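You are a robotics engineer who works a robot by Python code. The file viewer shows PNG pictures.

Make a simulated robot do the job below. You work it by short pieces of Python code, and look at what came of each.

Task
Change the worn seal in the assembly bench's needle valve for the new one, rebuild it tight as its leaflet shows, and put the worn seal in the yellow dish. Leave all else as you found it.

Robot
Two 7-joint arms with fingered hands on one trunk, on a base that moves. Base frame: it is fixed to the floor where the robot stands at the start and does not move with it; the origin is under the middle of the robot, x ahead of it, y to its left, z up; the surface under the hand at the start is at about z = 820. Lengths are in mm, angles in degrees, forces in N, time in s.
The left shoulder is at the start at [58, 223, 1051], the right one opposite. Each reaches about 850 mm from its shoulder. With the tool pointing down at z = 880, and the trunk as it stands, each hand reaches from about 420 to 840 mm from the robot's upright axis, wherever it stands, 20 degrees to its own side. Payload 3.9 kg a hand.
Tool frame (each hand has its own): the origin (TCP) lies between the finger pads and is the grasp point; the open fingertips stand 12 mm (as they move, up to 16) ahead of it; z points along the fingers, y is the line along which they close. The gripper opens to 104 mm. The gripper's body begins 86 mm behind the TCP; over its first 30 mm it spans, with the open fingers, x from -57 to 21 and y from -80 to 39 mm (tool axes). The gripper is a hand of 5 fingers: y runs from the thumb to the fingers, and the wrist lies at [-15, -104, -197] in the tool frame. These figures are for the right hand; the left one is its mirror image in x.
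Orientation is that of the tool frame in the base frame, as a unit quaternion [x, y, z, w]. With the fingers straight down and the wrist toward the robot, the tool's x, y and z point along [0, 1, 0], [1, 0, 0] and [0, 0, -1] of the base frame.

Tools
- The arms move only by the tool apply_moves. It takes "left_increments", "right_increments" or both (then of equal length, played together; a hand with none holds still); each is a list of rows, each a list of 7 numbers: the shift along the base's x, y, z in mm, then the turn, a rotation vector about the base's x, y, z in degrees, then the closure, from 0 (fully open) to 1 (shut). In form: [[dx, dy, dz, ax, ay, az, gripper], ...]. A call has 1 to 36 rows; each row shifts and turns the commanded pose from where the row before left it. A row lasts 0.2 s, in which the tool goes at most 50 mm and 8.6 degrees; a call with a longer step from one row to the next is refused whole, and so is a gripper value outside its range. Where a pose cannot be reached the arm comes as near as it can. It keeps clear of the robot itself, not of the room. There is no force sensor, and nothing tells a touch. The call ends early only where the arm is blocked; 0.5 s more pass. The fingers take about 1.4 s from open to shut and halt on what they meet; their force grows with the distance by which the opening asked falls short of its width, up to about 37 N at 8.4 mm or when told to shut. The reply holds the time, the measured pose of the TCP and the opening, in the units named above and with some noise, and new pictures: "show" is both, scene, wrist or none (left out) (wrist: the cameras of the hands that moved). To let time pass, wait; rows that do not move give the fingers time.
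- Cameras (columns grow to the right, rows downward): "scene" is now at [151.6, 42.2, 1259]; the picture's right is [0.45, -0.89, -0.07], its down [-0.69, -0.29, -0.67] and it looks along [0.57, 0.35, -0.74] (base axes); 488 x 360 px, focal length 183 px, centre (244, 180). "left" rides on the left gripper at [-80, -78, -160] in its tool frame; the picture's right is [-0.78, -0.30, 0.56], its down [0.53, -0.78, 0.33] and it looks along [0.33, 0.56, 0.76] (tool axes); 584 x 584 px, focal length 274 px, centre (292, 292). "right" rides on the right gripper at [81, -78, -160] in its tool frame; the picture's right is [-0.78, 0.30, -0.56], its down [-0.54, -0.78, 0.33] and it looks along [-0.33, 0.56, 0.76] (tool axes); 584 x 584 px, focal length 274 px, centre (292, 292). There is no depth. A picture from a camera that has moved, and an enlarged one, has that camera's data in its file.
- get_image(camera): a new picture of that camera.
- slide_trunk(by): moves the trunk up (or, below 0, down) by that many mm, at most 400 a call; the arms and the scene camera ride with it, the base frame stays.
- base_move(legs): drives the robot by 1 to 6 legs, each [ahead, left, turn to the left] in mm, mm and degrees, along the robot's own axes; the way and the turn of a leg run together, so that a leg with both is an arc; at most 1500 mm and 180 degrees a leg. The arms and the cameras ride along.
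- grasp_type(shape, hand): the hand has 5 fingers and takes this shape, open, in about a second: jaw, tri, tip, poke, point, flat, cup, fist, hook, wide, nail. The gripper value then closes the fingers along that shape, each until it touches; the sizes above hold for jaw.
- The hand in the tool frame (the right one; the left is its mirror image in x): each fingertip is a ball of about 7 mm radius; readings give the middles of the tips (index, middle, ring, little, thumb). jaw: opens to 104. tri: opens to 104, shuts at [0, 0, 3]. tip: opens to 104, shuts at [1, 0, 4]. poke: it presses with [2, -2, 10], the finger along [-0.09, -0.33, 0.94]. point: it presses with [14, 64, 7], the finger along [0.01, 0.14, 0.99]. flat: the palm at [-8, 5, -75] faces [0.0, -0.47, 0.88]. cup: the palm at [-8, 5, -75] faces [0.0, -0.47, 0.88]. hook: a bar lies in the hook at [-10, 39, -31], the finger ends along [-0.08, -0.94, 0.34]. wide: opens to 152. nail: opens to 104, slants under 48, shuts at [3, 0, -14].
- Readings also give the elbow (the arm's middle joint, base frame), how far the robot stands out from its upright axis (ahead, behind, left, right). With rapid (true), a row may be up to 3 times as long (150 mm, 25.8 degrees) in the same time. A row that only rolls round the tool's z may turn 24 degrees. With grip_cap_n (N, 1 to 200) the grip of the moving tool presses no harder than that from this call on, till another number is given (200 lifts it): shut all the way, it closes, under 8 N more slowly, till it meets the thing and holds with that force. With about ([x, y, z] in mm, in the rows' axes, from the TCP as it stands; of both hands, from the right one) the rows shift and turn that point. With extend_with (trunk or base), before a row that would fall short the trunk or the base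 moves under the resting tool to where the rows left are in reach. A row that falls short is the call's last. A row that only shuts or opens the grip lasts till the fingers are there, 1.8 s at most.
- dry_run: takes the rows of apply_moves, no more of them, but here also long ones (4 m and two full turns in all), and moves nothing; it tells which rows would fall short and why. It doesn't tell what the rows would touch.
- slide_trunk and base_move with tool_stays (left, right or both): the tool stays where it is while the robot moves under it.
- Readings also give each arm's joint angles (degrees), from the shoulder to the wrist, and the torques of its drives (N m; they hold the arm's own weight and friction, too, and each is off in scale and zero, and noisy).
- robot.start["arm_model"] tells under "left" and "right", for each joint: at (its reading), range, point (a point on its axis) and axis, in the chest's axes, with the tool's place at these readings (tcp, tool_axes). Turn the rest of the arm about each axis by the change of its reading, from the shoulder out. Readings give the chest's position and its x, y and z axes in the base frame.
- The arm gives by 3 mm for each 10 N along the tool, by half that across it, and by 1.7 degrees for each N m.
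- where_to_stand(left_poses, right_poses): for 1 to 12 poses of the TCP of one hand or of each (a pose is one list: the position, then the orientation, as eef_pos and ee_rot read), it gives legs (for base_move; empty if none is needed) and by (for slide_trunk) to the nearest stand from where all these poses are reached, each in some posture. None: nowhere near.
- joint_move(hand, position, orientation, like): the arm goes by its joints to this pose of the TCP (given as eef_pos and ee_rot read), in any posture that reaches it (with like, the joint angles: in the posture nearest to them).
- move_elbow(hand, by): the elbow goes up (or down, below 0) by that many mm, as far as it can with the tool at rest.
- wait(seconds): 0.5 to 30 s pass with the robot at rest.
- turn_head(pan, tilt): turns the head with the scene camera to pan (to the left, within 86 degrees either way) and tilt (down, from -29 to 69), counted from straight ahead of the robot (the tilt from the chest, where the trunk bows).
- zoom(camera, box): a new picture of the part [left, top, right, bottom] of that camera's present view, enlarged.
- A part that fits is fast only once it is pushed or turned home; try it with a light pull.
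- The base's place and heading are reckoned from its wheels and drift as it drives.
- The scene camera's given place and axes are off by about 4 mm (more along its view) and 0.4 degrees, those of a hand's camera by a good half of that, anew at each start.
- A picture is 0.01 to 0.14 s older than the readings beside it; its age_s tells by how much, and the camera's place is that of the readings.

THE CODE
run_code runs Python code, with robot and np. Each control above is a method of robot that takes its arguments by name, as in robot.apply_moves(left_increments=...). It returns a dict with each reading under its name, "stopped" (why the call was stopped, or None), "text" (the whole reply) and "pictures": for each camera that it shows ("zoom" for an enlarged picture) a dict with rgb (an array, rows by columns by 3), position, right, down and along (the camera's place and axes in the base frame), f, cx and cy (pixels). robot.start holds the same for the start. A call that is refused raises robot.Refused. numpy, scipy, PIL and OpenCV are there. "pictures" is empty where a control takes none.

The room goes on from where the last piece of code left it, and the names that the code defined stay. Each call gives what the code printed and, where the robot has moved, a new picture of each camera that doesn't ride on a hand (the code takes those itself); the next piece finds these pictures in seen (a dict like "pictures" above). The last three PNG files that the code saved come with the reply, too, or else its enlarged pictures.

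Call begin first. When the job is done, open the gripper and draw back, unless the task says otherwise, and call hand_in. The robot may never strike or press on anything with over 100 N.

Request:
begin()

```text
The code runs in /workdir/runs/start0.
clock: 0.0
left_eef_pos: [371.3, 500.7, 1028.9]
left_ee_rot: [0.708, 0.706, -0.001, 0.0]
left_grip_width: 103.6
left_shape: jaw
left_fingertips: [[-6.1, 57.8, 3.6], [11.0, 59.1, 3.6], [28.2, 60.1, -0.3], [43.0, 57.3, -19.3], [0.0, -58.4, 2.0]]
left_joint angles: [62.9, 111.2, -31.4, 108.9, 105.5, -71.0, 7.6]
left_joint torques: [3.75, 10.67, 5.58, -1.44, 0.02, 0.54, 0.08]
left_elbow: [-20.4, 531.1, 1129.0]
right_eef_pos: [433.0, 49.6, 1059.9]
right_ee_rot: [0.707, 0.707, -0.001, -0.001]
right_grip_width: 103.8
right_shape: jaw
right_fingertips: [[5.9, 57.6, 3.2], [-11.2, 59.3, 4.0], [-28.7, 59.0, -0.5], [-42.2, 57.4, -18.6], [-0.1, -59.2, 2.1]]
right_joint angles: [130.4, 11.4, -83.0, 102.6, -94.7, 96.8, -89.4]
right_joint torques: [13.63, 1.74, 4.61, -3.01, -0.64, -0.1, -0.03]
right_elbow: [336.3, -268.7, 1218.1]
trunk travel left (down, up): [-175.0, 216.0]
robot x, y, heading: [2.7, 2.1, 0.2]
stands out: [510.0, 424.0, 599.0, 320.0]
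chest position: [18.8, 2.4, 1056.8]
chest axes: [[0.9859, -0.0004, -0.1672], [0.0, 1.0, -0.0023], [0.1672, 0.0022, 0.9859]]
head pan, tilt: [27.1, 39.3]
at 0 s; pictures: scene
```

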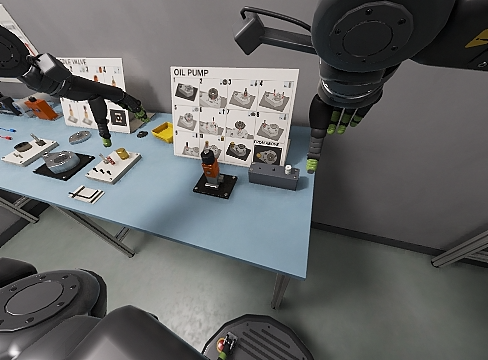

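```python
import os, json
print(robot.start.keys())
print(robot.start['text'] if 'text' in robot.start else '')
print(robot.start['arm_model'])
from PIL import Image
def save(p,name,scale=1):
    im=Image.fromarray(np.asarray(p['rgb']).astype(np.uint8))
    if scale!=1: im=im.resize((int(im.width*scale),int(im.height*scale)),Image.LANCZOS)
    im.save(name); return name
r=robot.zoom(camera='scene',box=[0,40,200,220]); print(r['pictures'].keys(), r['pictures']['zoom']['rgb'].shape)
save(r['pictures']['zoom'],'z1.png')
r=robot.get_image(camera='left'); save(r['pictures']['left'],'l.png')
r=robot.get_image(camera='right'); save(r['pictures']['right'],'r.png')
print(r['text'])
```

```text
dict_keys(['stopped', 'text', 'clock', 'left_eef_pos', 'left_ee_rot', 'left_grip_width', 'left_shape', 'left_fingertips', 'left_joint angles', 'left_joint torques', 'left_elbow', 'right_eef_pos', 'right_ee_rot', 'right_grip_width', 'right_shape', 'right_fingertips', 'right_joint angles', 'right_joint torques', 'right_elbow', 'trunk travel left (down, up)', 'robot x, y, heading', 'stands out', 'chest position', 'chest axes', 'head pan, tilt', 'pictures', 'arm_model'])
clock: 0.0
left_eef_pos: [371.3, 500.7, 1028.9]
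left_ee_rot: [0.708, 0.706, -0.001, 0.0]
left_grip_width: 103.6
left_shape: jaw
left_fingertips: [[-6.1, 57.8, 3.6], [11.0, 59.1, 3.6], [28.2, 60.1, -0.3], [43.0, 57.3, -19.3], [0.0, -58.4, 2.0]]
left_joint angles: [62.9, 111.2, -31.4, 108.9, 105.5, -71.0, 7.6]
left_joint torques: [3.75, 10.67, 5.58, -1.44, 0.02, 0.54, 0.08]
left_elbow: [-20.4, 531.1, 1129.0]
right_eef_pos: [433.0, 49.6, 1059.9]
right_ee_rot: [0.707, 0.707, -0.001, -0.001]
right_grip_width: 103.8
right_shape: jaw
right_fingertips: [[5.9, 57.6, 3.2], [-11.2, 59.3, 4.0], [-28.7, 59.0, -0.5], [-42.2, 57.4, -18.6], [-0.1, -59.2, 2.1]]
right_joint angles: [130.4, 11.4, -83.0, 102.6, -94.7, 96.8, -89.4]
right_joint torques: [13.63, 1.74, 4.61, -3.01, -0.64, -0.1, -0.03]
right_elbow: [336.3, -268.7, 1218.1]
trunk travel left (down, up): [-175.0, 216.0]
robot x, y, heading: [2.7, 2.1, 0.2]
stands out: [510.0, 424.0, 599.0, 320.0]
chest position: [18.8, 2.4, 1056.8]
chest axes: [[0.9859, -0.0004, -0.1672], [0.0, 1.0, -0.0023], [0.1672, 0.0022, 0.9859]]
head pan, tilt: [27.1, 39.3]
{'left': {'at': [62.95, 111.2, -31.38, 108.91, 105.54, -70.98, 7.56], 'range': [[-66.0, 170.0], [-23.0, 147.0], [-147.0, 147.0], [2.0, 144.0], [-164.0, 164.0], [-115.0, 115.0], [-172.0, 172.0]], 'point': [[39.2, 151.1, 0.9], [39.1, 220.7, 1.0], [7.5, 312.2, 17.4], [-50.1, 529.7, 66.3], [34.3, 536.5, 117.2], [215.4, 510.8, 211.3], [255.4, 511.0, 173.5]], 'axis': [[0.0004, -1.0, -0.0022], [0.4543, -0.0018, 0.8909], [0.3225, -0.9319, -0.1663], [0.4724, 0.3107, -0.8248], [-0.8805, 0.1247, -0.4573], [-0.0888, -0.9911, -0.0993], [-0.7272, -0.0036, 0.6864]], 'slides': [False, False, False, False, False, False, False], 'tcp': [351.5, 496.7, 34.3], 'tool_axes': [[-0.0015, 1.0, 0.0037], [0.9858, 0.0008, 0.1677], [0.1677, 0.0039, -0.9858]]}, 'right':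 {'at': [130.38, 11.4, -83.01, 102.58, -94.68, 96.83, -89.45], 'range': [[-66.0, 170.0], [-23.0, 147.0], [-147.0, 147.0], [2.0, 144.0], [-164.0, 164.0], [-115.0, 115.0], [-172.0, 172.0]], 'point': [[39.3, -155.9, 0.2], [39.3, -225.4, 0.0], [112.7, -245.0, 62.4], [285.2, -271.1, 212.5], [291.0, -174.7, 233.5], [271.6, 29.4, 249.6], [311.6, 29.6, 211.8]], 'axis': [[0.0004, -1.0, -0.0022], [0.6483, 0.002, -0.7614], [0.7464, -0.1988, 0.6351], [-0.6618, -0.1213, 0.7398], [-0.0942, 0.9925, 0.0784], [-0.6873, -0.0079, -0.7263], [0.7263, 0.0034, -0.6873]], 'slides': [False, False, False, False, False, False, False], 'tcp': [407.4, 45.2, 72.5], 'tool_axes': [[-0.0012, 1.0, 0.0036], [0.986, 0.0006, 0.1664], [0.1664, 0.0038, -0.986]]}}
dict_keys(['zoom']) (360, 488, 3)
taken
at 0 s; pictures: z1.png, l.png, r.png
```

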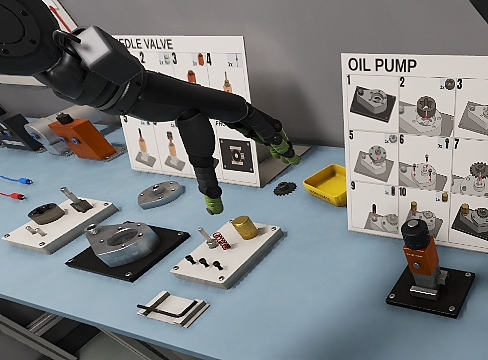

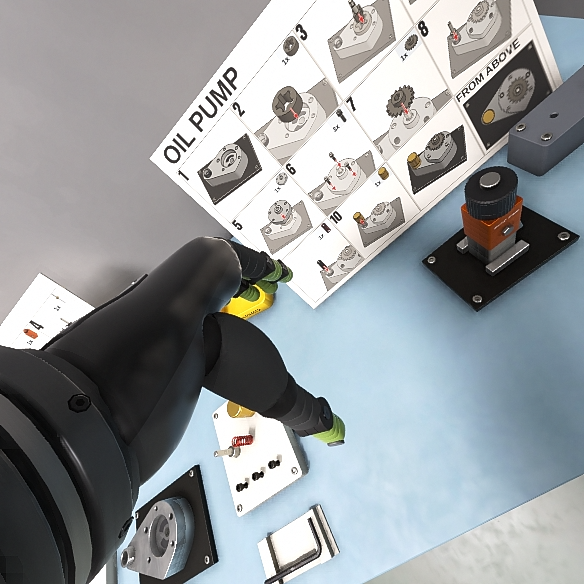

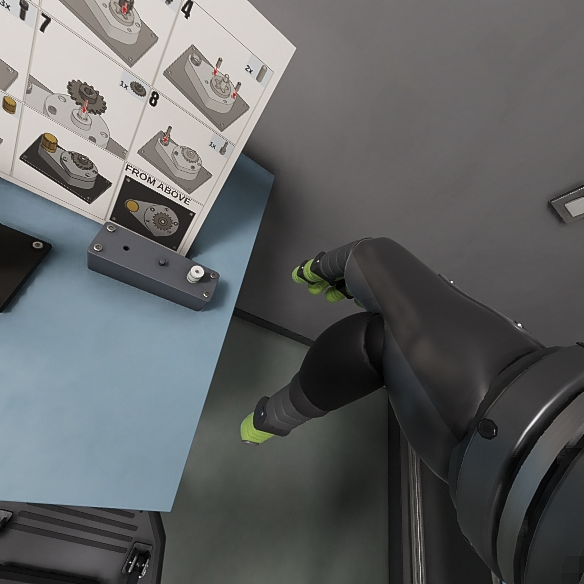

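```python
from scipy.spatial.transform import Rotation as R
import cv2
S=dict(robot.start)
def upd(r):
    global S
    for k,v in r.items():
        if k not in('pictures',): S[k]=v
    if r.get('stopped'): print('STOPPED',r['stopped'])
    return r
def pose(h): return np.array(S[h+'_eef_pos'],float), R.from_quat(S[h+'_ee_rot'])
def img(c):
    r=robot.get_image(camera=c); return r['pictures'][c]
def zoom(c,box):
    r=robot.zoom(camera=c,box=[int(b) for b in box]); return r['pictures']['zoom']
def ray(p,u,v):
    d=np.array(p['along'])+np.array(p['right'])*(u-p['cx'])/p['f']+np.array(p['down'])*(v-p['cy'])/p['f']
    return np.array(p['position'],float), d/np.linalg.norm(d)
def onz(p,u,v,z):
    o,d=ray(p,u,v); return o+d*(z-o[2])/d[2]
def proj(p,X):
    d=np.array(X,float)-np.array(p['position']); z=d@np.array(p['along'])
    return np.array([p['cx']+p['f']*(d@np.array(p['right']))/z, p['cy']+p['f']*(d@np.array(p['down']))/z])
def tri(obs):
    A=np.zeros((3,3));b=np.zeros(3)
    for p,u,v in obs:
        o,d=ray(p,u,v);M=np.eye(3)-np.outer(d,d);A+=M;b+=M@o
    X=np.linalg.solve(A,b)
    return X,[float(np.linalg.norm(np.cross(X-ray(p,u,v)[0],ray(p,u,v)[1]))) for p,u,v in obs]
np.set_printoptions(precision=1,suppress=True,linewidth=160)
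L0=img('left');R0=img('right');C0=img('scene')
for k in L0: 
    if k!='rgb': print(k,L0[k])
a=zoom('left',[410,140,584,314]); save(a,'z1.png'); print({k:v for k,v in a.items() if k!='rgb'})
b=zoom('right',[70,190,240,360]); save(b,'z2.png')
c=zoom('scene',[180,130,310,226]); save(c,'z3.png')
print(onz(L0,478,299,826),onz(L0,565,236,826),onz(L0,431,261,826))
print(tri([(L0,490,180),(C0,207,151)]))
print(tri([(R0,197,270),(C0,288,167)]))
for uv in [(306,278),(313,128),(0,188),(165,130),(60,125),(127,133),(172,156)]: print(uv,onz(C0,*uv,820))
```

```text
position [ 295.1  421.8 1188.2]
right [-0.3 -0.8 -0.6]
down [-0.8  0.5 -0.3]
along [ 0.6  0.3 -0.8]
f 274.0
cx 292.0
cy 292.0
age_s 0.024
{'position': array([ 295.1,  421.8, 1188.2]), 'right': array([-0.3, -0.8, -0.6]), 'down': array([-0.8,  0.5, -0.3]), 'along': array([ 0.6,  0.3, -0.8]), 'f': 919.6, 'cx': -396.0, 'cy': 510.2, 'age_s': 0.024}
[400.6 365.5 826. ] [416.8 262.9 826. ] [472.4 378.9 826. ]
(array([440.9, 323. , 957.8]), [1.6037730809335353, 1.6037730809335582])
(array([541.1, 124.2, 881.2]), [2.3658141093453837, 2.365814109345487])
(306, 278) [291.9   1.  820. ]
(313, 128) [862.  116.7 820. ]
(0, 188) [ 115.7 1039.2  820. ]
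(165, 130) [624.2 721.2 820. ]
(60, 125) [ 460.7 1298.2  820. ]
(127, 133) [540.4 878.3 820. ]
(172, 156) [493.9 562.1 820. ]
at 0 s; pictures: z1.png, z2.png, z3.png
```

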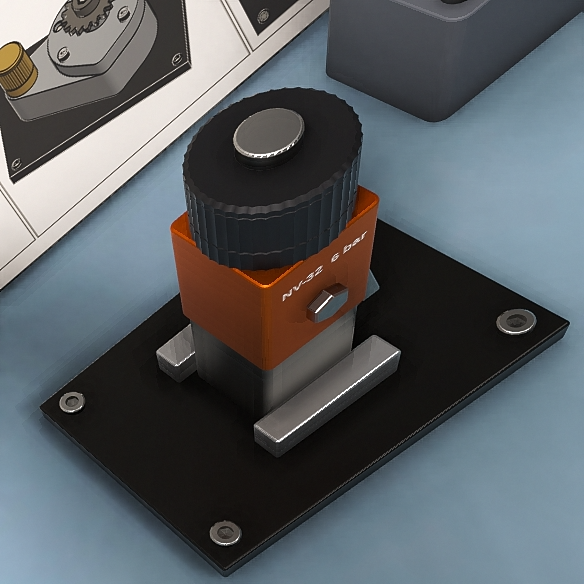

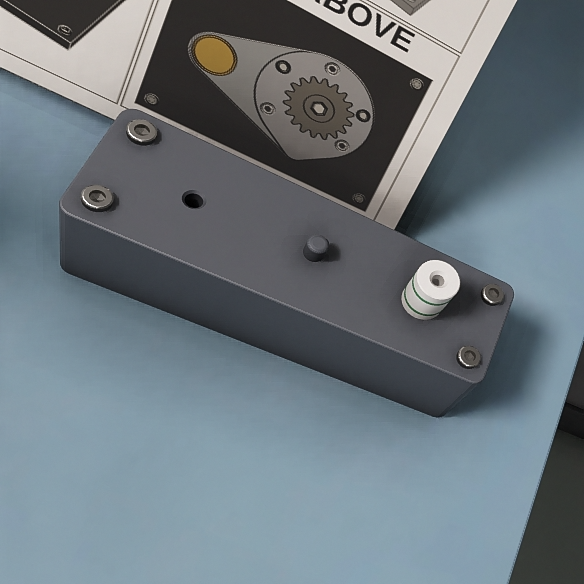

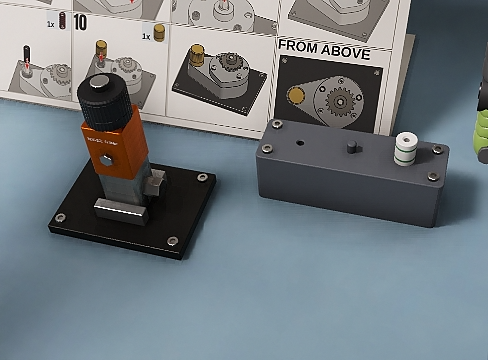

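```python
G={'left':0.0,'right':0.0}
CMD={}
def cmdpose(h):
    return pose(h)
def rows_to(h,p1,r1=None,g=None,step=30,astep=7,n=None,p0=None,r0=None):
    pp,rr=pose(h)
    if p0 is None:p0=pp
    if r0 is None:r0=rr
    if r1 is None:r1=r0
    if p1 is None:p1=p0
    d=np.array(p1,float)-p0; rv=(r1*r0.inv()).as_rotvec(degrees=True)
    if n is None: n=max(1,int(np.ceil(np.linalg.norm(d)/step)),int(np.ceil(np.linalg.norm(rv)/astep)))
    g=G[h] if g is None else g
    return [list(map(float,list(d/n)+list(rv/n)+[g])) for _ in range(n)]
def run(h,rows,**kw):
    r=None
    for i in range(0,len(rows),36):
        r=upd(robot.apply_moves(**{h+'_increments':rows[i:i+36]},**kw))
        G[h]=rows[min(i+35,len(rows)-1)][6]
        if r.get('stopped'): break
    return r
def go(h,p1=None,r1=None,g=None,step=30,astep=7,n=None,**kw):
    r=run(h,rows_to(h,p1,r1,g,step,astep,n),**kw)
    st(h); return r
def dry(h,p1=None,r1=None):
    r=robot.dry_run(**{h+'_increments':rows_to(h,p1,r1,step=45,astep=8)}); print(r['text']); return r
def st(h):
    p,r=pose(h); m=r.as_matrix()
    print(h,'t',S['clock'],'p',p,'y',np.round(m[:,1],3).tolist(),'z',np.round(m[:,2],3).tolist(),'w',S[h+'_grip_width'],'q',S[h+'_joint angles'])
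DOWN=R.from_matrix(np.array([[0,1,0],[1,0,0],[0,0,-1]]).T)
def rot(ax,a): return R.from_euler(ax,a,degrees=True)
tg=rot('z',10)*rot('y',-30)*DOWN
dry('left',[330,800,1080],tg)
```

```text
every row is in reach
left fingertips at the last pose, as now bent (base frame): [[382.0, 803.0, 1108.0], [380.0, 820.0, 1107.0], [376.0, 837.0, 1111.0], [361.0, 849.0, 1126.0], [281.0, 791.0, 1050.0]]
at 0 s; pictures: scene
```

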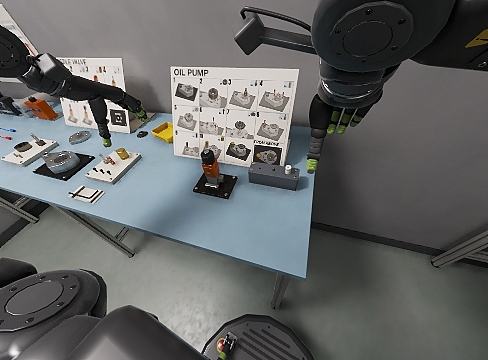

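```python
tg=rot('z',45)*rot('y',-20)*DOWN
r=dry('left',[320,850,1080],tg)
if 'every row' in r['text']:
    go('left',[320,850,1080],tg)
    L1=img('left'); save(L1,'l.png',1.5)
```

```text
every row is in reach
left fingertips at the last pose, as now bent (base frame): [[363.0, 885.0, 1098.0], [352.0, 898.0, 1098.0], [340.0, 910.0, 1102.0], [323.0, 913.0, 1119.0], [282.0, 811.0, 1059.0]]
left t 2.9 p [ 318.1  851.5 1082.1] y [0.664, 0.668, 0.337] z [0.239, 0.238, -0.941] w 103.6 q [60.0, 108.5, -33.5, 59.9, 88.5, -54.8, 3.0]
at 3 s; pictures: scene, l.png
```

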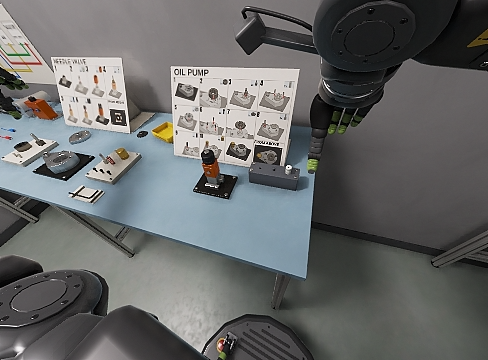

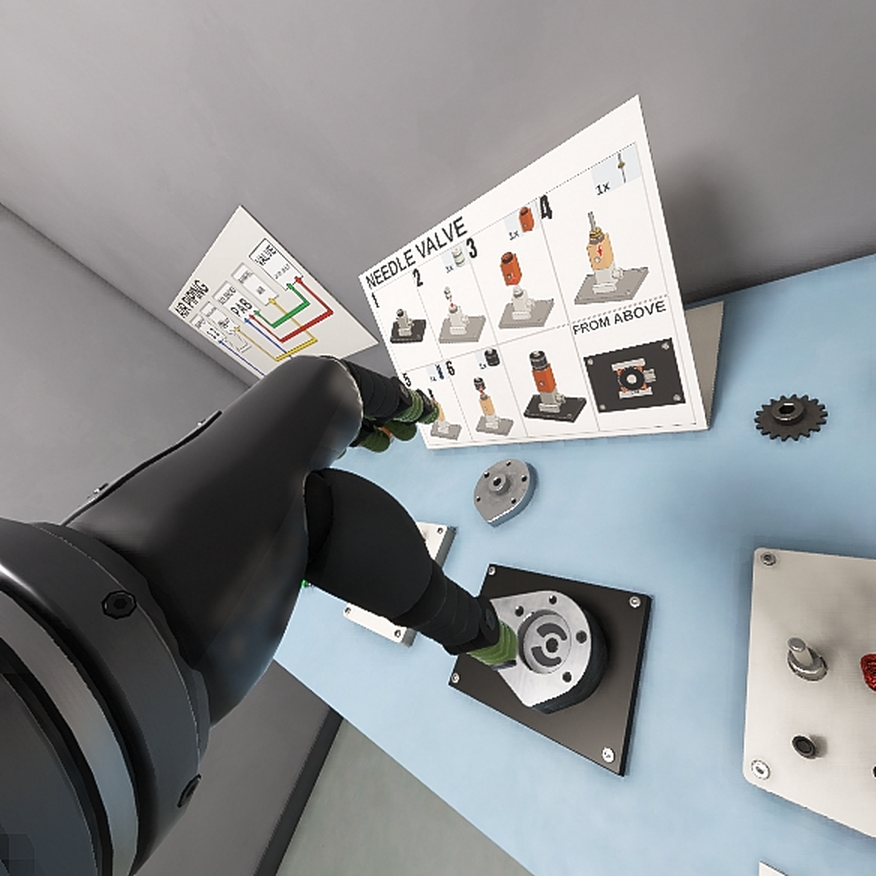

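```python
tg=rot('z',45)*rot('y',-22)*DOWN
r=dry('left',[305,960,1010],tg)
if 'every row' in r['text']:
    go('left',[305,960,1010],tg)
L1=img('left'); save(L1,'l.png',1.5)
```

```text
left hand would fall short: row 3 (row 3: the arm is stretched; short by 20.0 mm and 0.0 degrees; no clear posture reaches the last pose from here; it does with the base 71.0 mm ahead and 71.0 to the left; it does with the tool turned by [29.0, -1.0, 8.0] degrees about the base axes; with extend_with the robot looks for a place from which the rows are in reach)
left fingertips at the last pose, as now bent (base frame): [[349.0, 993.0, 1029.0], [338.0, 1006.0, 1028.0], [326.0, 1017.0, 1033.0], [308.0, 1021.0, 1049.0], [269.0, 920.0, 985.0]]
at 3 s; pictures: scene, l.png
```

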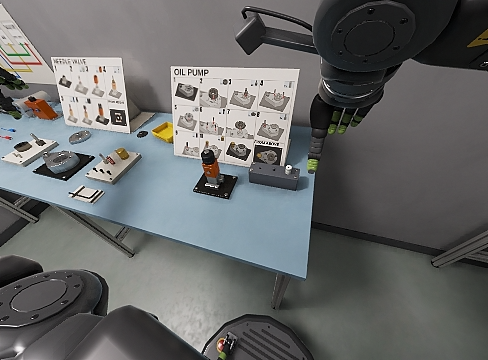

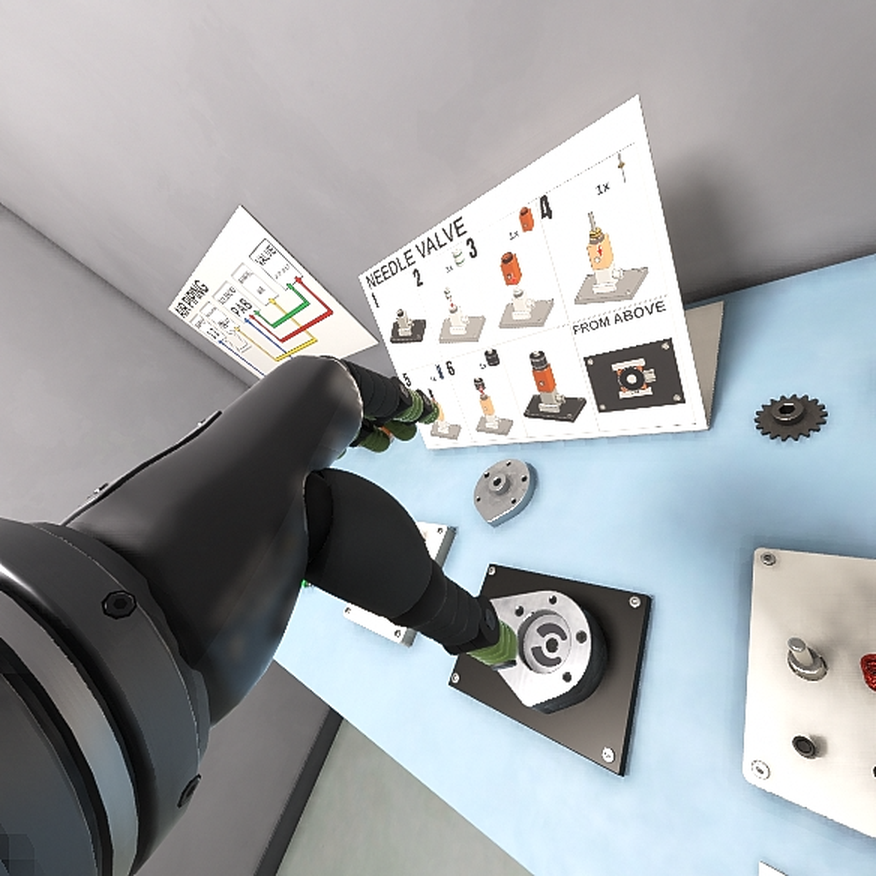

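```python
tg=rot('z',50)*rot('y',-24)*DOWN
r=dry('left',[305,930,1000],tg)
if 'every row' in r['text']:
    go('left',[305,930,1000],tg)
L1=img('left'); save(L1,'l.png',1.5)
```

```text
every row is in reach
left fingertips at the last pose, as now bent (base frame): [[346.0, 966.0, 1021.0], [334.0, 978.0, 1020.0], [320.0, 988.0, 1024.0], [302.0, 989.0, 1040.0], [273.0, 887.0, 973.0]]
left t 4.3 p [ 305.   930.  1000.3] y [0.586, 0.698, 0.412] z [0.261, 0.319, -0.911] w 103.9 q [68.5, 101.5, -51.2, 45.7, 93.8, -38.6, -6.3]
at 4 s; pictures: scene, l.png
```

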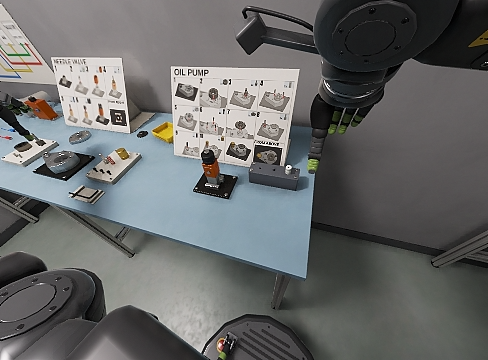

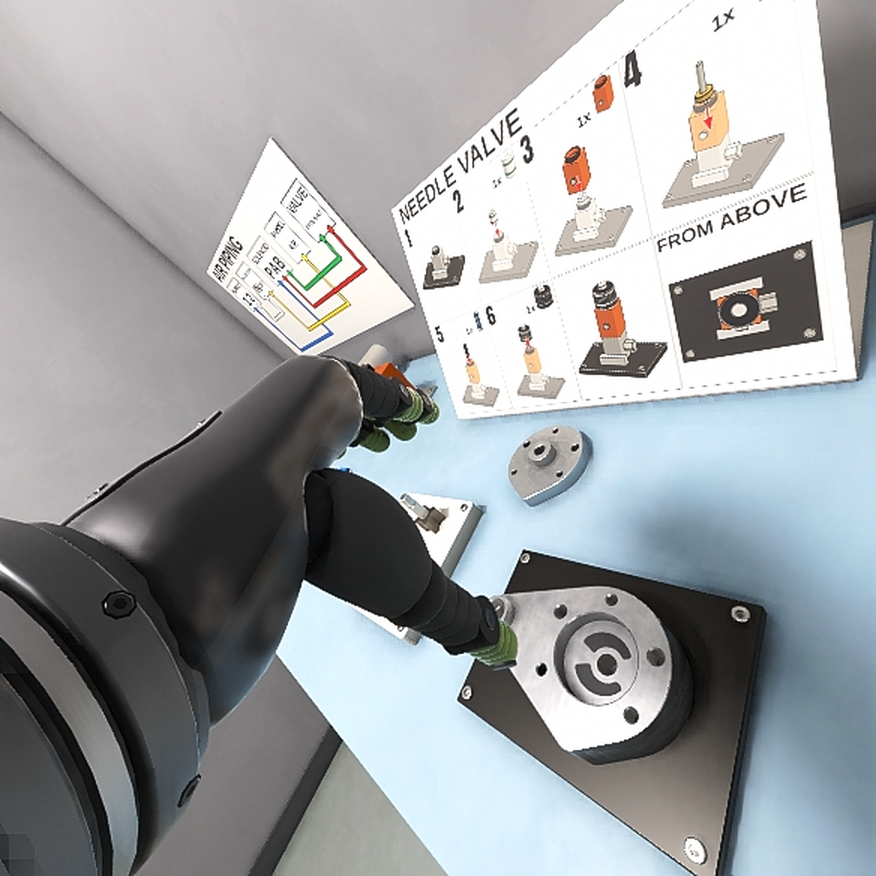

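```python
def mosaic(c,box,tile=100):
    l,t,r_,b=box
    nx=int(np.ceil((r_-l)/tile)); ny=int(np.ceil((b-t)/tile))
    l=min(l,584-nx*tile); t=min(t,584-ny*tile)
    rows=[];first=None
    for j in range(ny):
        row=[]
        for i in range(nx):
            z=zoom(c,[l+i*tile,t+j*tile,l+(i+1)*tile,t+(j+1)*tile])
            if first is None: first=z
            row.append(z['rgb'])
        rows.append(np.hstack(row))
    out=dict(first); out['rgb']=np.vstack(rows); out['l']=l; out['t']=t; out['s']=584/tile
    return out
M=mosaic('left',[260,0,580,300])
print(M['l'],M['t'],M['rgb'].shape)
# leaflet corners in 1.5x picture
src=np.array([[391,205],[800,-125],[858,380],[459,419]])/1.5
src=((src-[M['l'],M['t']])*M['s']).astype(np.float32)
W,H=2000,1500
Hm=cv2.getPerspectiveTransform(src,np.array([[0,0],[W,0],[W,H],[0,H]],np.float32))
o=cv2.warpPerspective(M['rgb'],Hm,(W,H),flags=cv2.INTER_CUBIC)
Image.fromarray(o[100:850]).save('a.png');Image.fromarray(o[750:]).save('b.png')
```

```text
184 0 (1752, 2336, 3)
at 4 s; pictures: a.png, b.png
```

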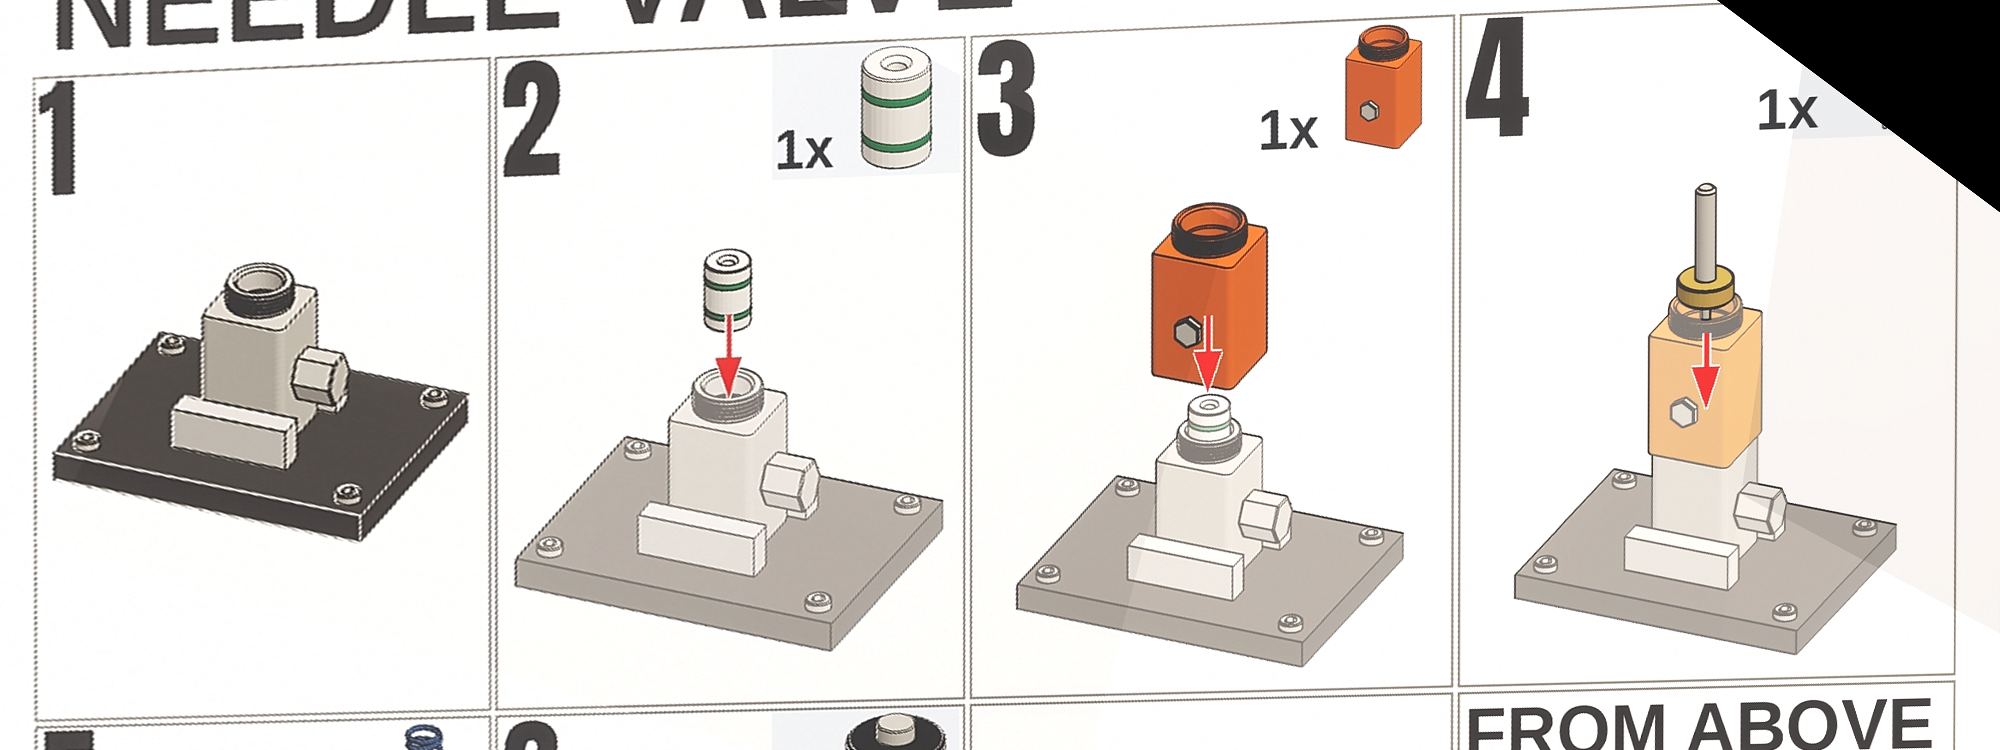

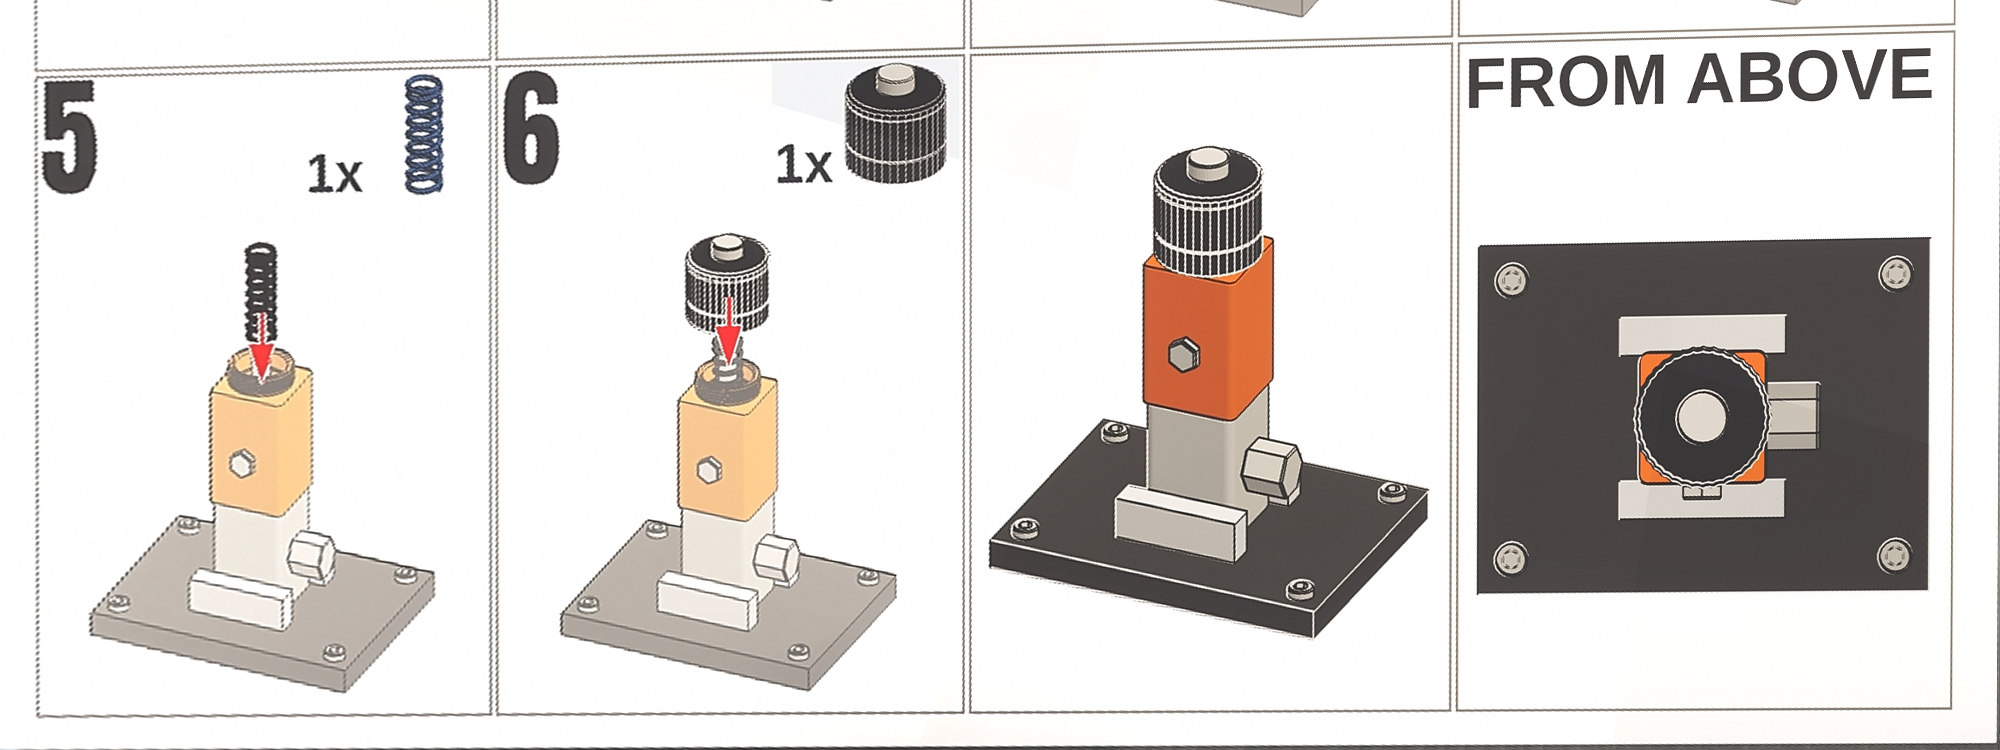

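```python
go('left',[320,850,1080],rot('z',45)*rot('y',-20)*DOWN)
a=zoom('left',[370,85,470,185]); save(a,'a.png',1.3)
go('left',[340,720,1080],rot('z',15)*DOWN)
L2=img('left'); save(L2,'l.png',1.5)
```

```text
left t 6.2 p [ 322.2  849.6 1080.8] y [0.666, 0.663, 0.342] z [0.243, 0.24, -0.94] w 103.9 q [60.1, 108.7, -34.5, 60.9, 88.5, -53.9, 3.8]
left t 8.0 p [ 338.6  719.9 1079.2] y [0.965, 0.262, -0.006] z [-0.006, -0.001, -1.0] w 103.9 q [43.6, 106.9, -10.5, 62.3, 102.7, -82.7, -16.6]
at 8 s; pictures: scene, a.png, l.png
```

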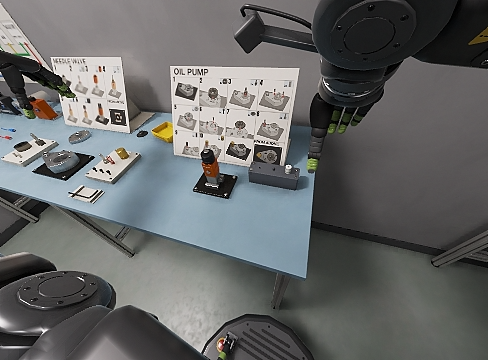

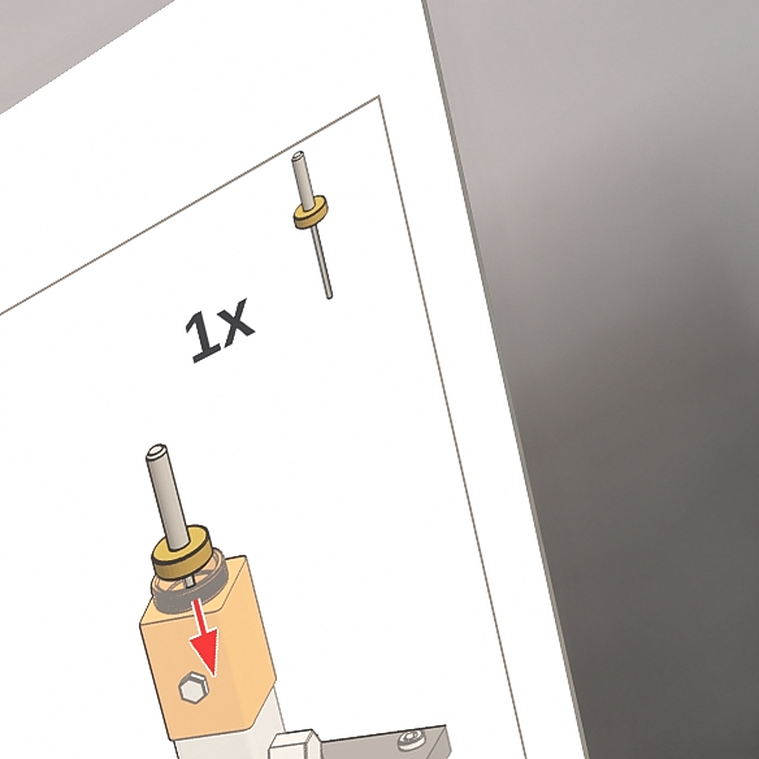

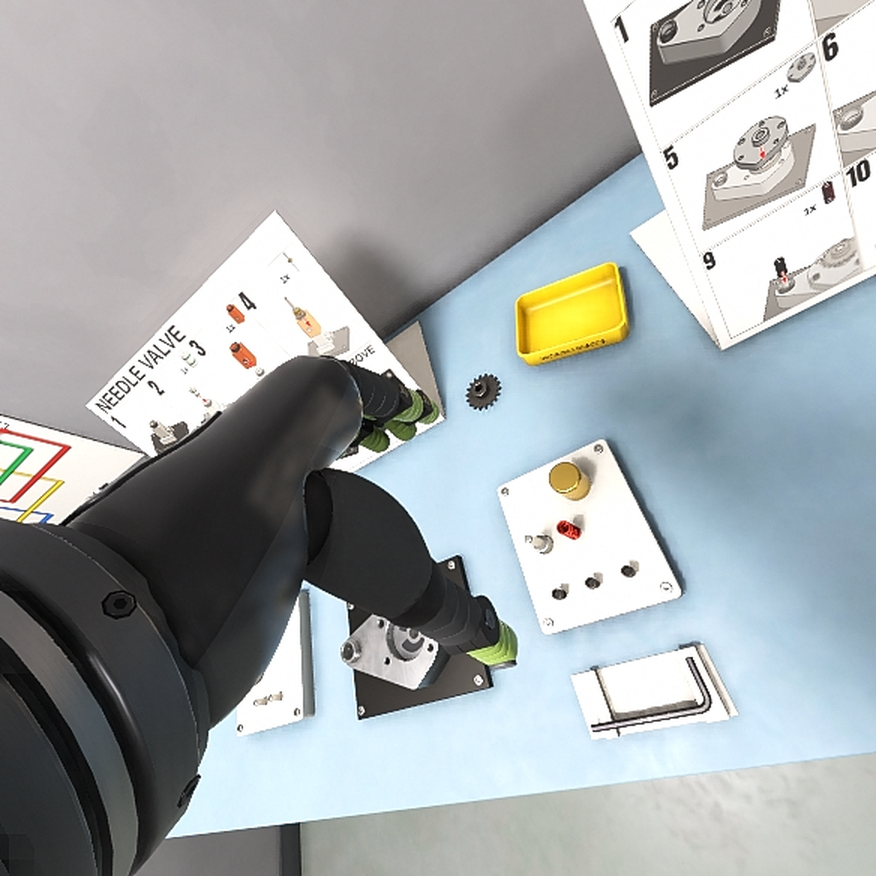

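```python
print('dish',[onz(L2,u/1.5,v/1.5,845) for u,v in [(515,297),(620,261),(630,325),(524,358)]])
print('leaf bottom L',onz(L2,722/1.5,349/1.5,820),onz(L0,314,309,820),'R',onz(R0,186,266,820))
print('leaf top L',tri([(L0,149,158),(C0,170,66)]),'top R',tri([(R0,296,47),(C0,299,69)]))
print('rack',[onz(R0,70+u/584*170,190+v/584*170,860) for u,v in [(141,131),(97,196),(493,294),(469,355),(193,199)]])
from scipy.optimize import least_squares
AM=robot.start['arm_model']
def chest():
    return np.array(S['chest position'],float),np.array(S['chest axes'],float).T
def fk(h,q,all=False):
    m=AM[h]; Rm=np.eye(3); t=np.zeros(3); pts=[]
    for i in range(7):
        a=np.array(m['axis'][i]);a=a/np.linalg.norm(a); p=np.array(m['point'][i])
        pts.append(Rm@p+t)
        Ri=R.from_rotvec(a*np.radians(q[i]-m['at'][i])).as_matrix()
        t=t+Rm@(p-Ri@p); Rm=Rm@Ri
    P=Rm@np.array(m['tcp'])+t; O=Rm@np.array(m['tool_axes']).T
    return (P,O,pts) if all else (P,O)
cp,cR=chest(); print(cp,cR.round(3).tolist())
for h in('left','right'):
    P,O=fk(h,S[h+'_joint angles']); print(cp+cR@P, S[h+'_eef_pos'], cp+cR.T@P)
```

```text
dish [array([667.8, 727.9, 845. ]), array([643.5, 606.1, 845. ]), array([559.4, 619.2, 845. ]), array([574.7, 733.5, 845. ])]
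leaf bottom L [510.5 554.6 820. ] [510. 558. 820.] R [571.9 137.2 820. ]
leaf top L (array([ 639.8,  573.4, 1086.7]), [3.5873213507382062, 3.58732135073818]) top R (array([ 712.6,  170.1, 1084.2]), [4.201897858358473, 4.201897858358419])
rack [array([539.3, 233.5, 860. ]), array([509.2, 228.7, 860. ]), array([561. ,  98.4, 860. ]), array([531. ,  93.9, 860. ]), array([526.9, 206.2, 860. ])]
[  20.1    1.7 1055.4] [[0.986, 0.0, 0.169], [-0.0, 1.0, 0.003], [-0.169, -0.003, 0.986]]
[ 338.6  715.4 1081.2] [338.6, 719.9, 1079.2] [ 311.   715.1 1189.4]
[ 433.3   46.  1059.9] [433.2, 49.5, 1057.3] [ 408.3   45.8 1197.2]
at 8 s; pictures: none, as the robot has not moved
```

```python
def Y(a,tilt=0): return rot('z',a)*rot('y',-tilt)*DOWN
def yawtest(h,P,y0,dirn,n=20,stepa=8):
    p0,r0=pose(h)
    rows=rows_to(h,P,Y(y0),n=4)+[[0,0,0,0,0,dirn*stepa,G[h]]]*n
    r=robot.dry_run(**{h+'_increments':rows}); print(P,y0,dirn,r['text'].split('\n')[0][:260])
for P in ([441,323,950],[441,323,890],[530,206,900],[541,124,880],[610,670,880]):
    yawtest('left',P,0,1); yawtest('left',P,0,-1)
```

```text
[441, 323, 950] 0 1 left hand would fall short: row 22, 23, 24 (row 22: joint 3, 7 at its end (1 is at the shoulder); short by 1.0 mm and 4.0 degrees; another posture of the arm reaches the last pose; with extend_with the robot looks for a place from which the rows are in reach)
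[441, 323, 950] 0 -1 every row is in reach
[441, 323, 890] 0 1 left hand would fall short: row 22, 23, 24 (row 22: joint 3, 7 at its end (1 is at the shoulder); short by 2.0 mm and 9.0 degrees; another posture of the arm reaches the last pose; with extend_with the robot looks for a place from which the rows are in reach)
[441, 323, 890] 0 -1 every row is in reach
[530, 206, 900] 0 1 left hand would fall short: row 14, 15, 16, 17, 18, 19, 20, 21, 22, 23, 24 (row 14: the arm would meet the other arm; short by 0.0 mm and 7.0 degrees; another posture of the arm reaches the last pose; with extend_with the robot looks for a place from which the
[530, 206, 900] 0 -1 every row is in reach
[541, 124, 880] 0 1 left hand would fall short: row 8, 9, 10, 11, 12, 13, 14, 15, 16, 17, 18, 19, 20, 21, 22, 23, 24 (row 8: the arm would meet the other arm; short by 1.0 mm and 5.0 degrees; another posture of the arm reaches the last pose; with extend_with the robot looks for a
[541, 124, 880] 0 -1 every row is in reach
[610, 670, 880] 0 1 left hand would fall short: row 4, 16, 17, 18, 19, 20, 21, 22, 23, 24 (row 4: joint 1, 5 at its end (1 is at the shoulder); short by 19.0 mm and 1.0 degrees; no clear posture reaches the last pose from here; it does with the base 141.0 mm ahead and 141.0 to th
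[610, 670, 880] 0 -1 left hand would fall short: row 4, 5, 6, 7, 8, 9, 10, 11, 12, 13, 14, 15, 16, 17, 18, 19, 20, 21, 22, 23, 24 (row 4: joint 1, 5 at its end (1 is at the shoulder); short by 19.0 mm and 1.0 degrees; no clear posture reaches the last pose from here; it does with
at 8 s; pictures: scene
```

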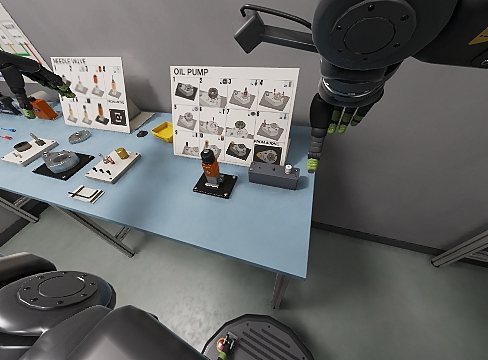

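```python
def ik(h,P,O,q0,w=0.02):
    cp,cR=chest(); Pl=cR.T@(np.array(P,float)-cp); Ol=cR.T@O.as_matrix()
    rg=np.array(AM[h]['range']); q0=np.clip(np.array(q0,float),rg[:,0]+1,rg[:,1]-1)
    def f(q):
        p,o=fk(h,q); return np.r_[p-Pl,3*R.from_matrix(o@Ol.T).as_rotvec(degrees=True),w*(q-q0)]
    s=least_squares(f,q0,bounds=(rg[:,0],rg[:,1])); 
    p,o,pts=fk(h,s.x,True)
    return s.x,np.linalg.norm(s.fun[:6]),cp+cR@pts[3]
for P,O in [([420,60,960],Y(80)),([420,60,960],Y(60)),([420,80,950],Y(80,25)),([430,-50,980],Y(50,20))]:
    dry('right',P,O)
    print(ik('right',P,O,S['right_joint angles']))
    print(ik('right',P,O,[60,60,-30,100,-90,60,0]))
```

```text
every row is in reach
right fingertips at the last pose, as now bent (base frame): [[424.0, 118.0, 960.0], [441.0, 116.0, 959.0], [457.0, 113.0, 963.0], [472.0, 109.0, 982.0], [409.0, 2.0, 961.0]]
(array([  99.1,   21.4,  -69.2,  106.9,  -90. ,   73.2, -172. ]), np.float64(6.731214970511443), array([ 370.7, -326. , 1053.3]))
(array([ 133.4,   21.7, -110.1,  105.4,  -56. ,   40.1,  172. ]), np.float64(0.07885916807600608), array([ 321.7, -327.1, 1216.5]))
every row is in reach
right fingertips at the last pose, as now bent (base frame): [[444.0, 113.0, 959.0], [459.0, 105.0, 958.0], [474.0, 96.0, 962.0], [486.0, 87.0, 981.0], [391.0, 8.0, 960.0]]
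(array([ 109.2,   23.4,  -80.1,  111.8,  -95.8,   67.4, -147.4]), np.float64(0.014471019188006674), array([ 362.4, -335.7, 1104.2]))
(array([ 163.4,    1.6, -141.4,  111.8,    1.1,   14.9,  149. ]), np.float64(0.047685591051477655), array([ 218.1, -220.5, 1336.4]))
every row is in reach
right fingertips at the last pose, as now bent (base frame): [[423.0, 134.0, 974.0], [440.0, 132.0, 974.0], [456.0, 128.0, 977.0], [470.0, 115.0, 993.0], [410.0, 28.0, 925.0]]
(array([ 108.6,   34.6,  -93.4,  117.1,  -90.2,   26.3, -172. ]), np.float64(4.507709362645036), array([ 336.5, -393.4, 1091.9]))
(array([ 134.2,   27.1, -123.6,  115.9,   -0.7,    5.5,  110.9]), np.float64(0.04977758925817448), array([ 311.7, -358.1, 1209.8]))
every row is in reach
right fingertips at the last pose, as now bent (base frame): [[460.0, -4.0, 1000.0], [474.0, -14.0, 999.0], [486.0, -26.0, 1003.0], [492.0, -42.0, 1020.0], [394.0, -92.0, 961.0]]
(array([ 111.1,   54.3,  -84.7,  132.8, -108.8,   48.1, -138.8]), np.float64(0.021229933540403347), array([ 261.6, -478.2, 1092.6]))
(array([ 162.5,   35.3, -147. ,  127.8,  -41.9,    2.6,  172. ]), np.float64(18.009984137661363), array([ 198.7, -404.1, 1285.2]))
at 8 s; pictures: scene
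```

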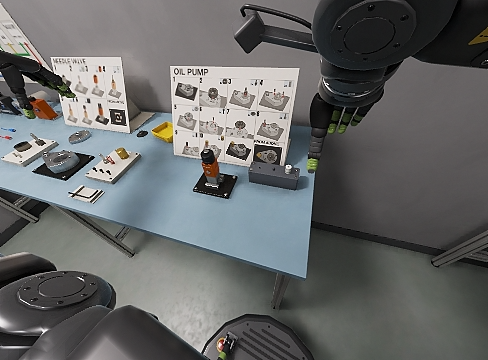

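```python
r=upd(robot.turn_head(pan=-45,tilt=30)); save(r['pictures']['scene'],'a.png',1.5)
r=upd(robot.turn_head(pan=32,tilt=30))
```

```text
at 12 s; pictures: scene, a.png
```

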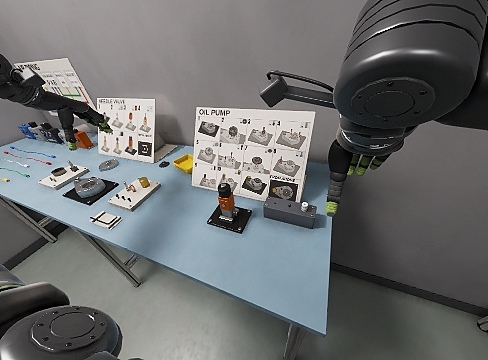

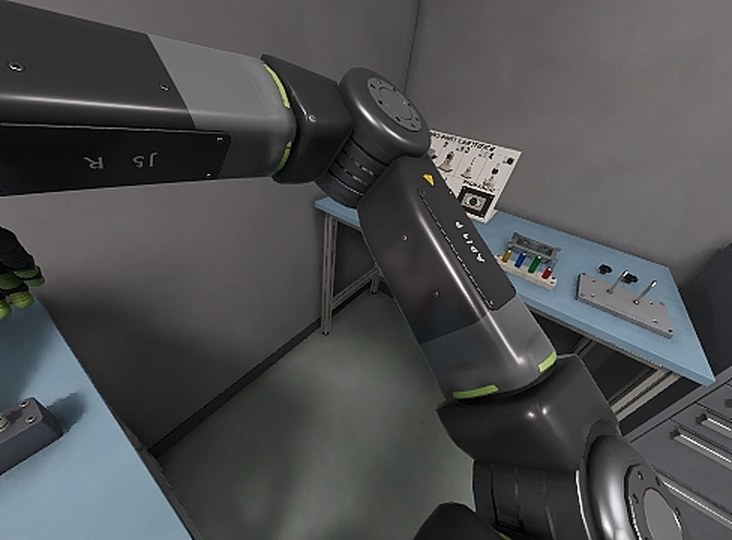

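```python
go('right',[420,50,980],Y(62))
R1=img('right'); save(R1,'r.png',1.5)
go('left',[400,430,1060],Y(0))
L3=img('left'); save(L3,'l.png',1.5)
print(S['right_elbow'],S['left_elbow'])
```

```text
right t 14.6 p [420.3  49.6 981.7] y [0.466, 0.885, -0.0] z [-0.002, 0.0, -1.0] w 103.8 q [110.0, 25.2, -76.9, 110.8, -91.0, 69.4, -152.5]
left t 17.1 p [ 398.5  426.  1059.2] y [1.0, 0.001, 0.003] z [0.003, 0.003, -1.0] w 103.9 q [38.0, 106.2, 1.1, 113.5, 101.6, -76.7, 23.4]
[357.6, -347.1, 1108.9] [29.2, 538.1, 1140.8]
at 17 s; pictures: scene, r.png, l.png
```

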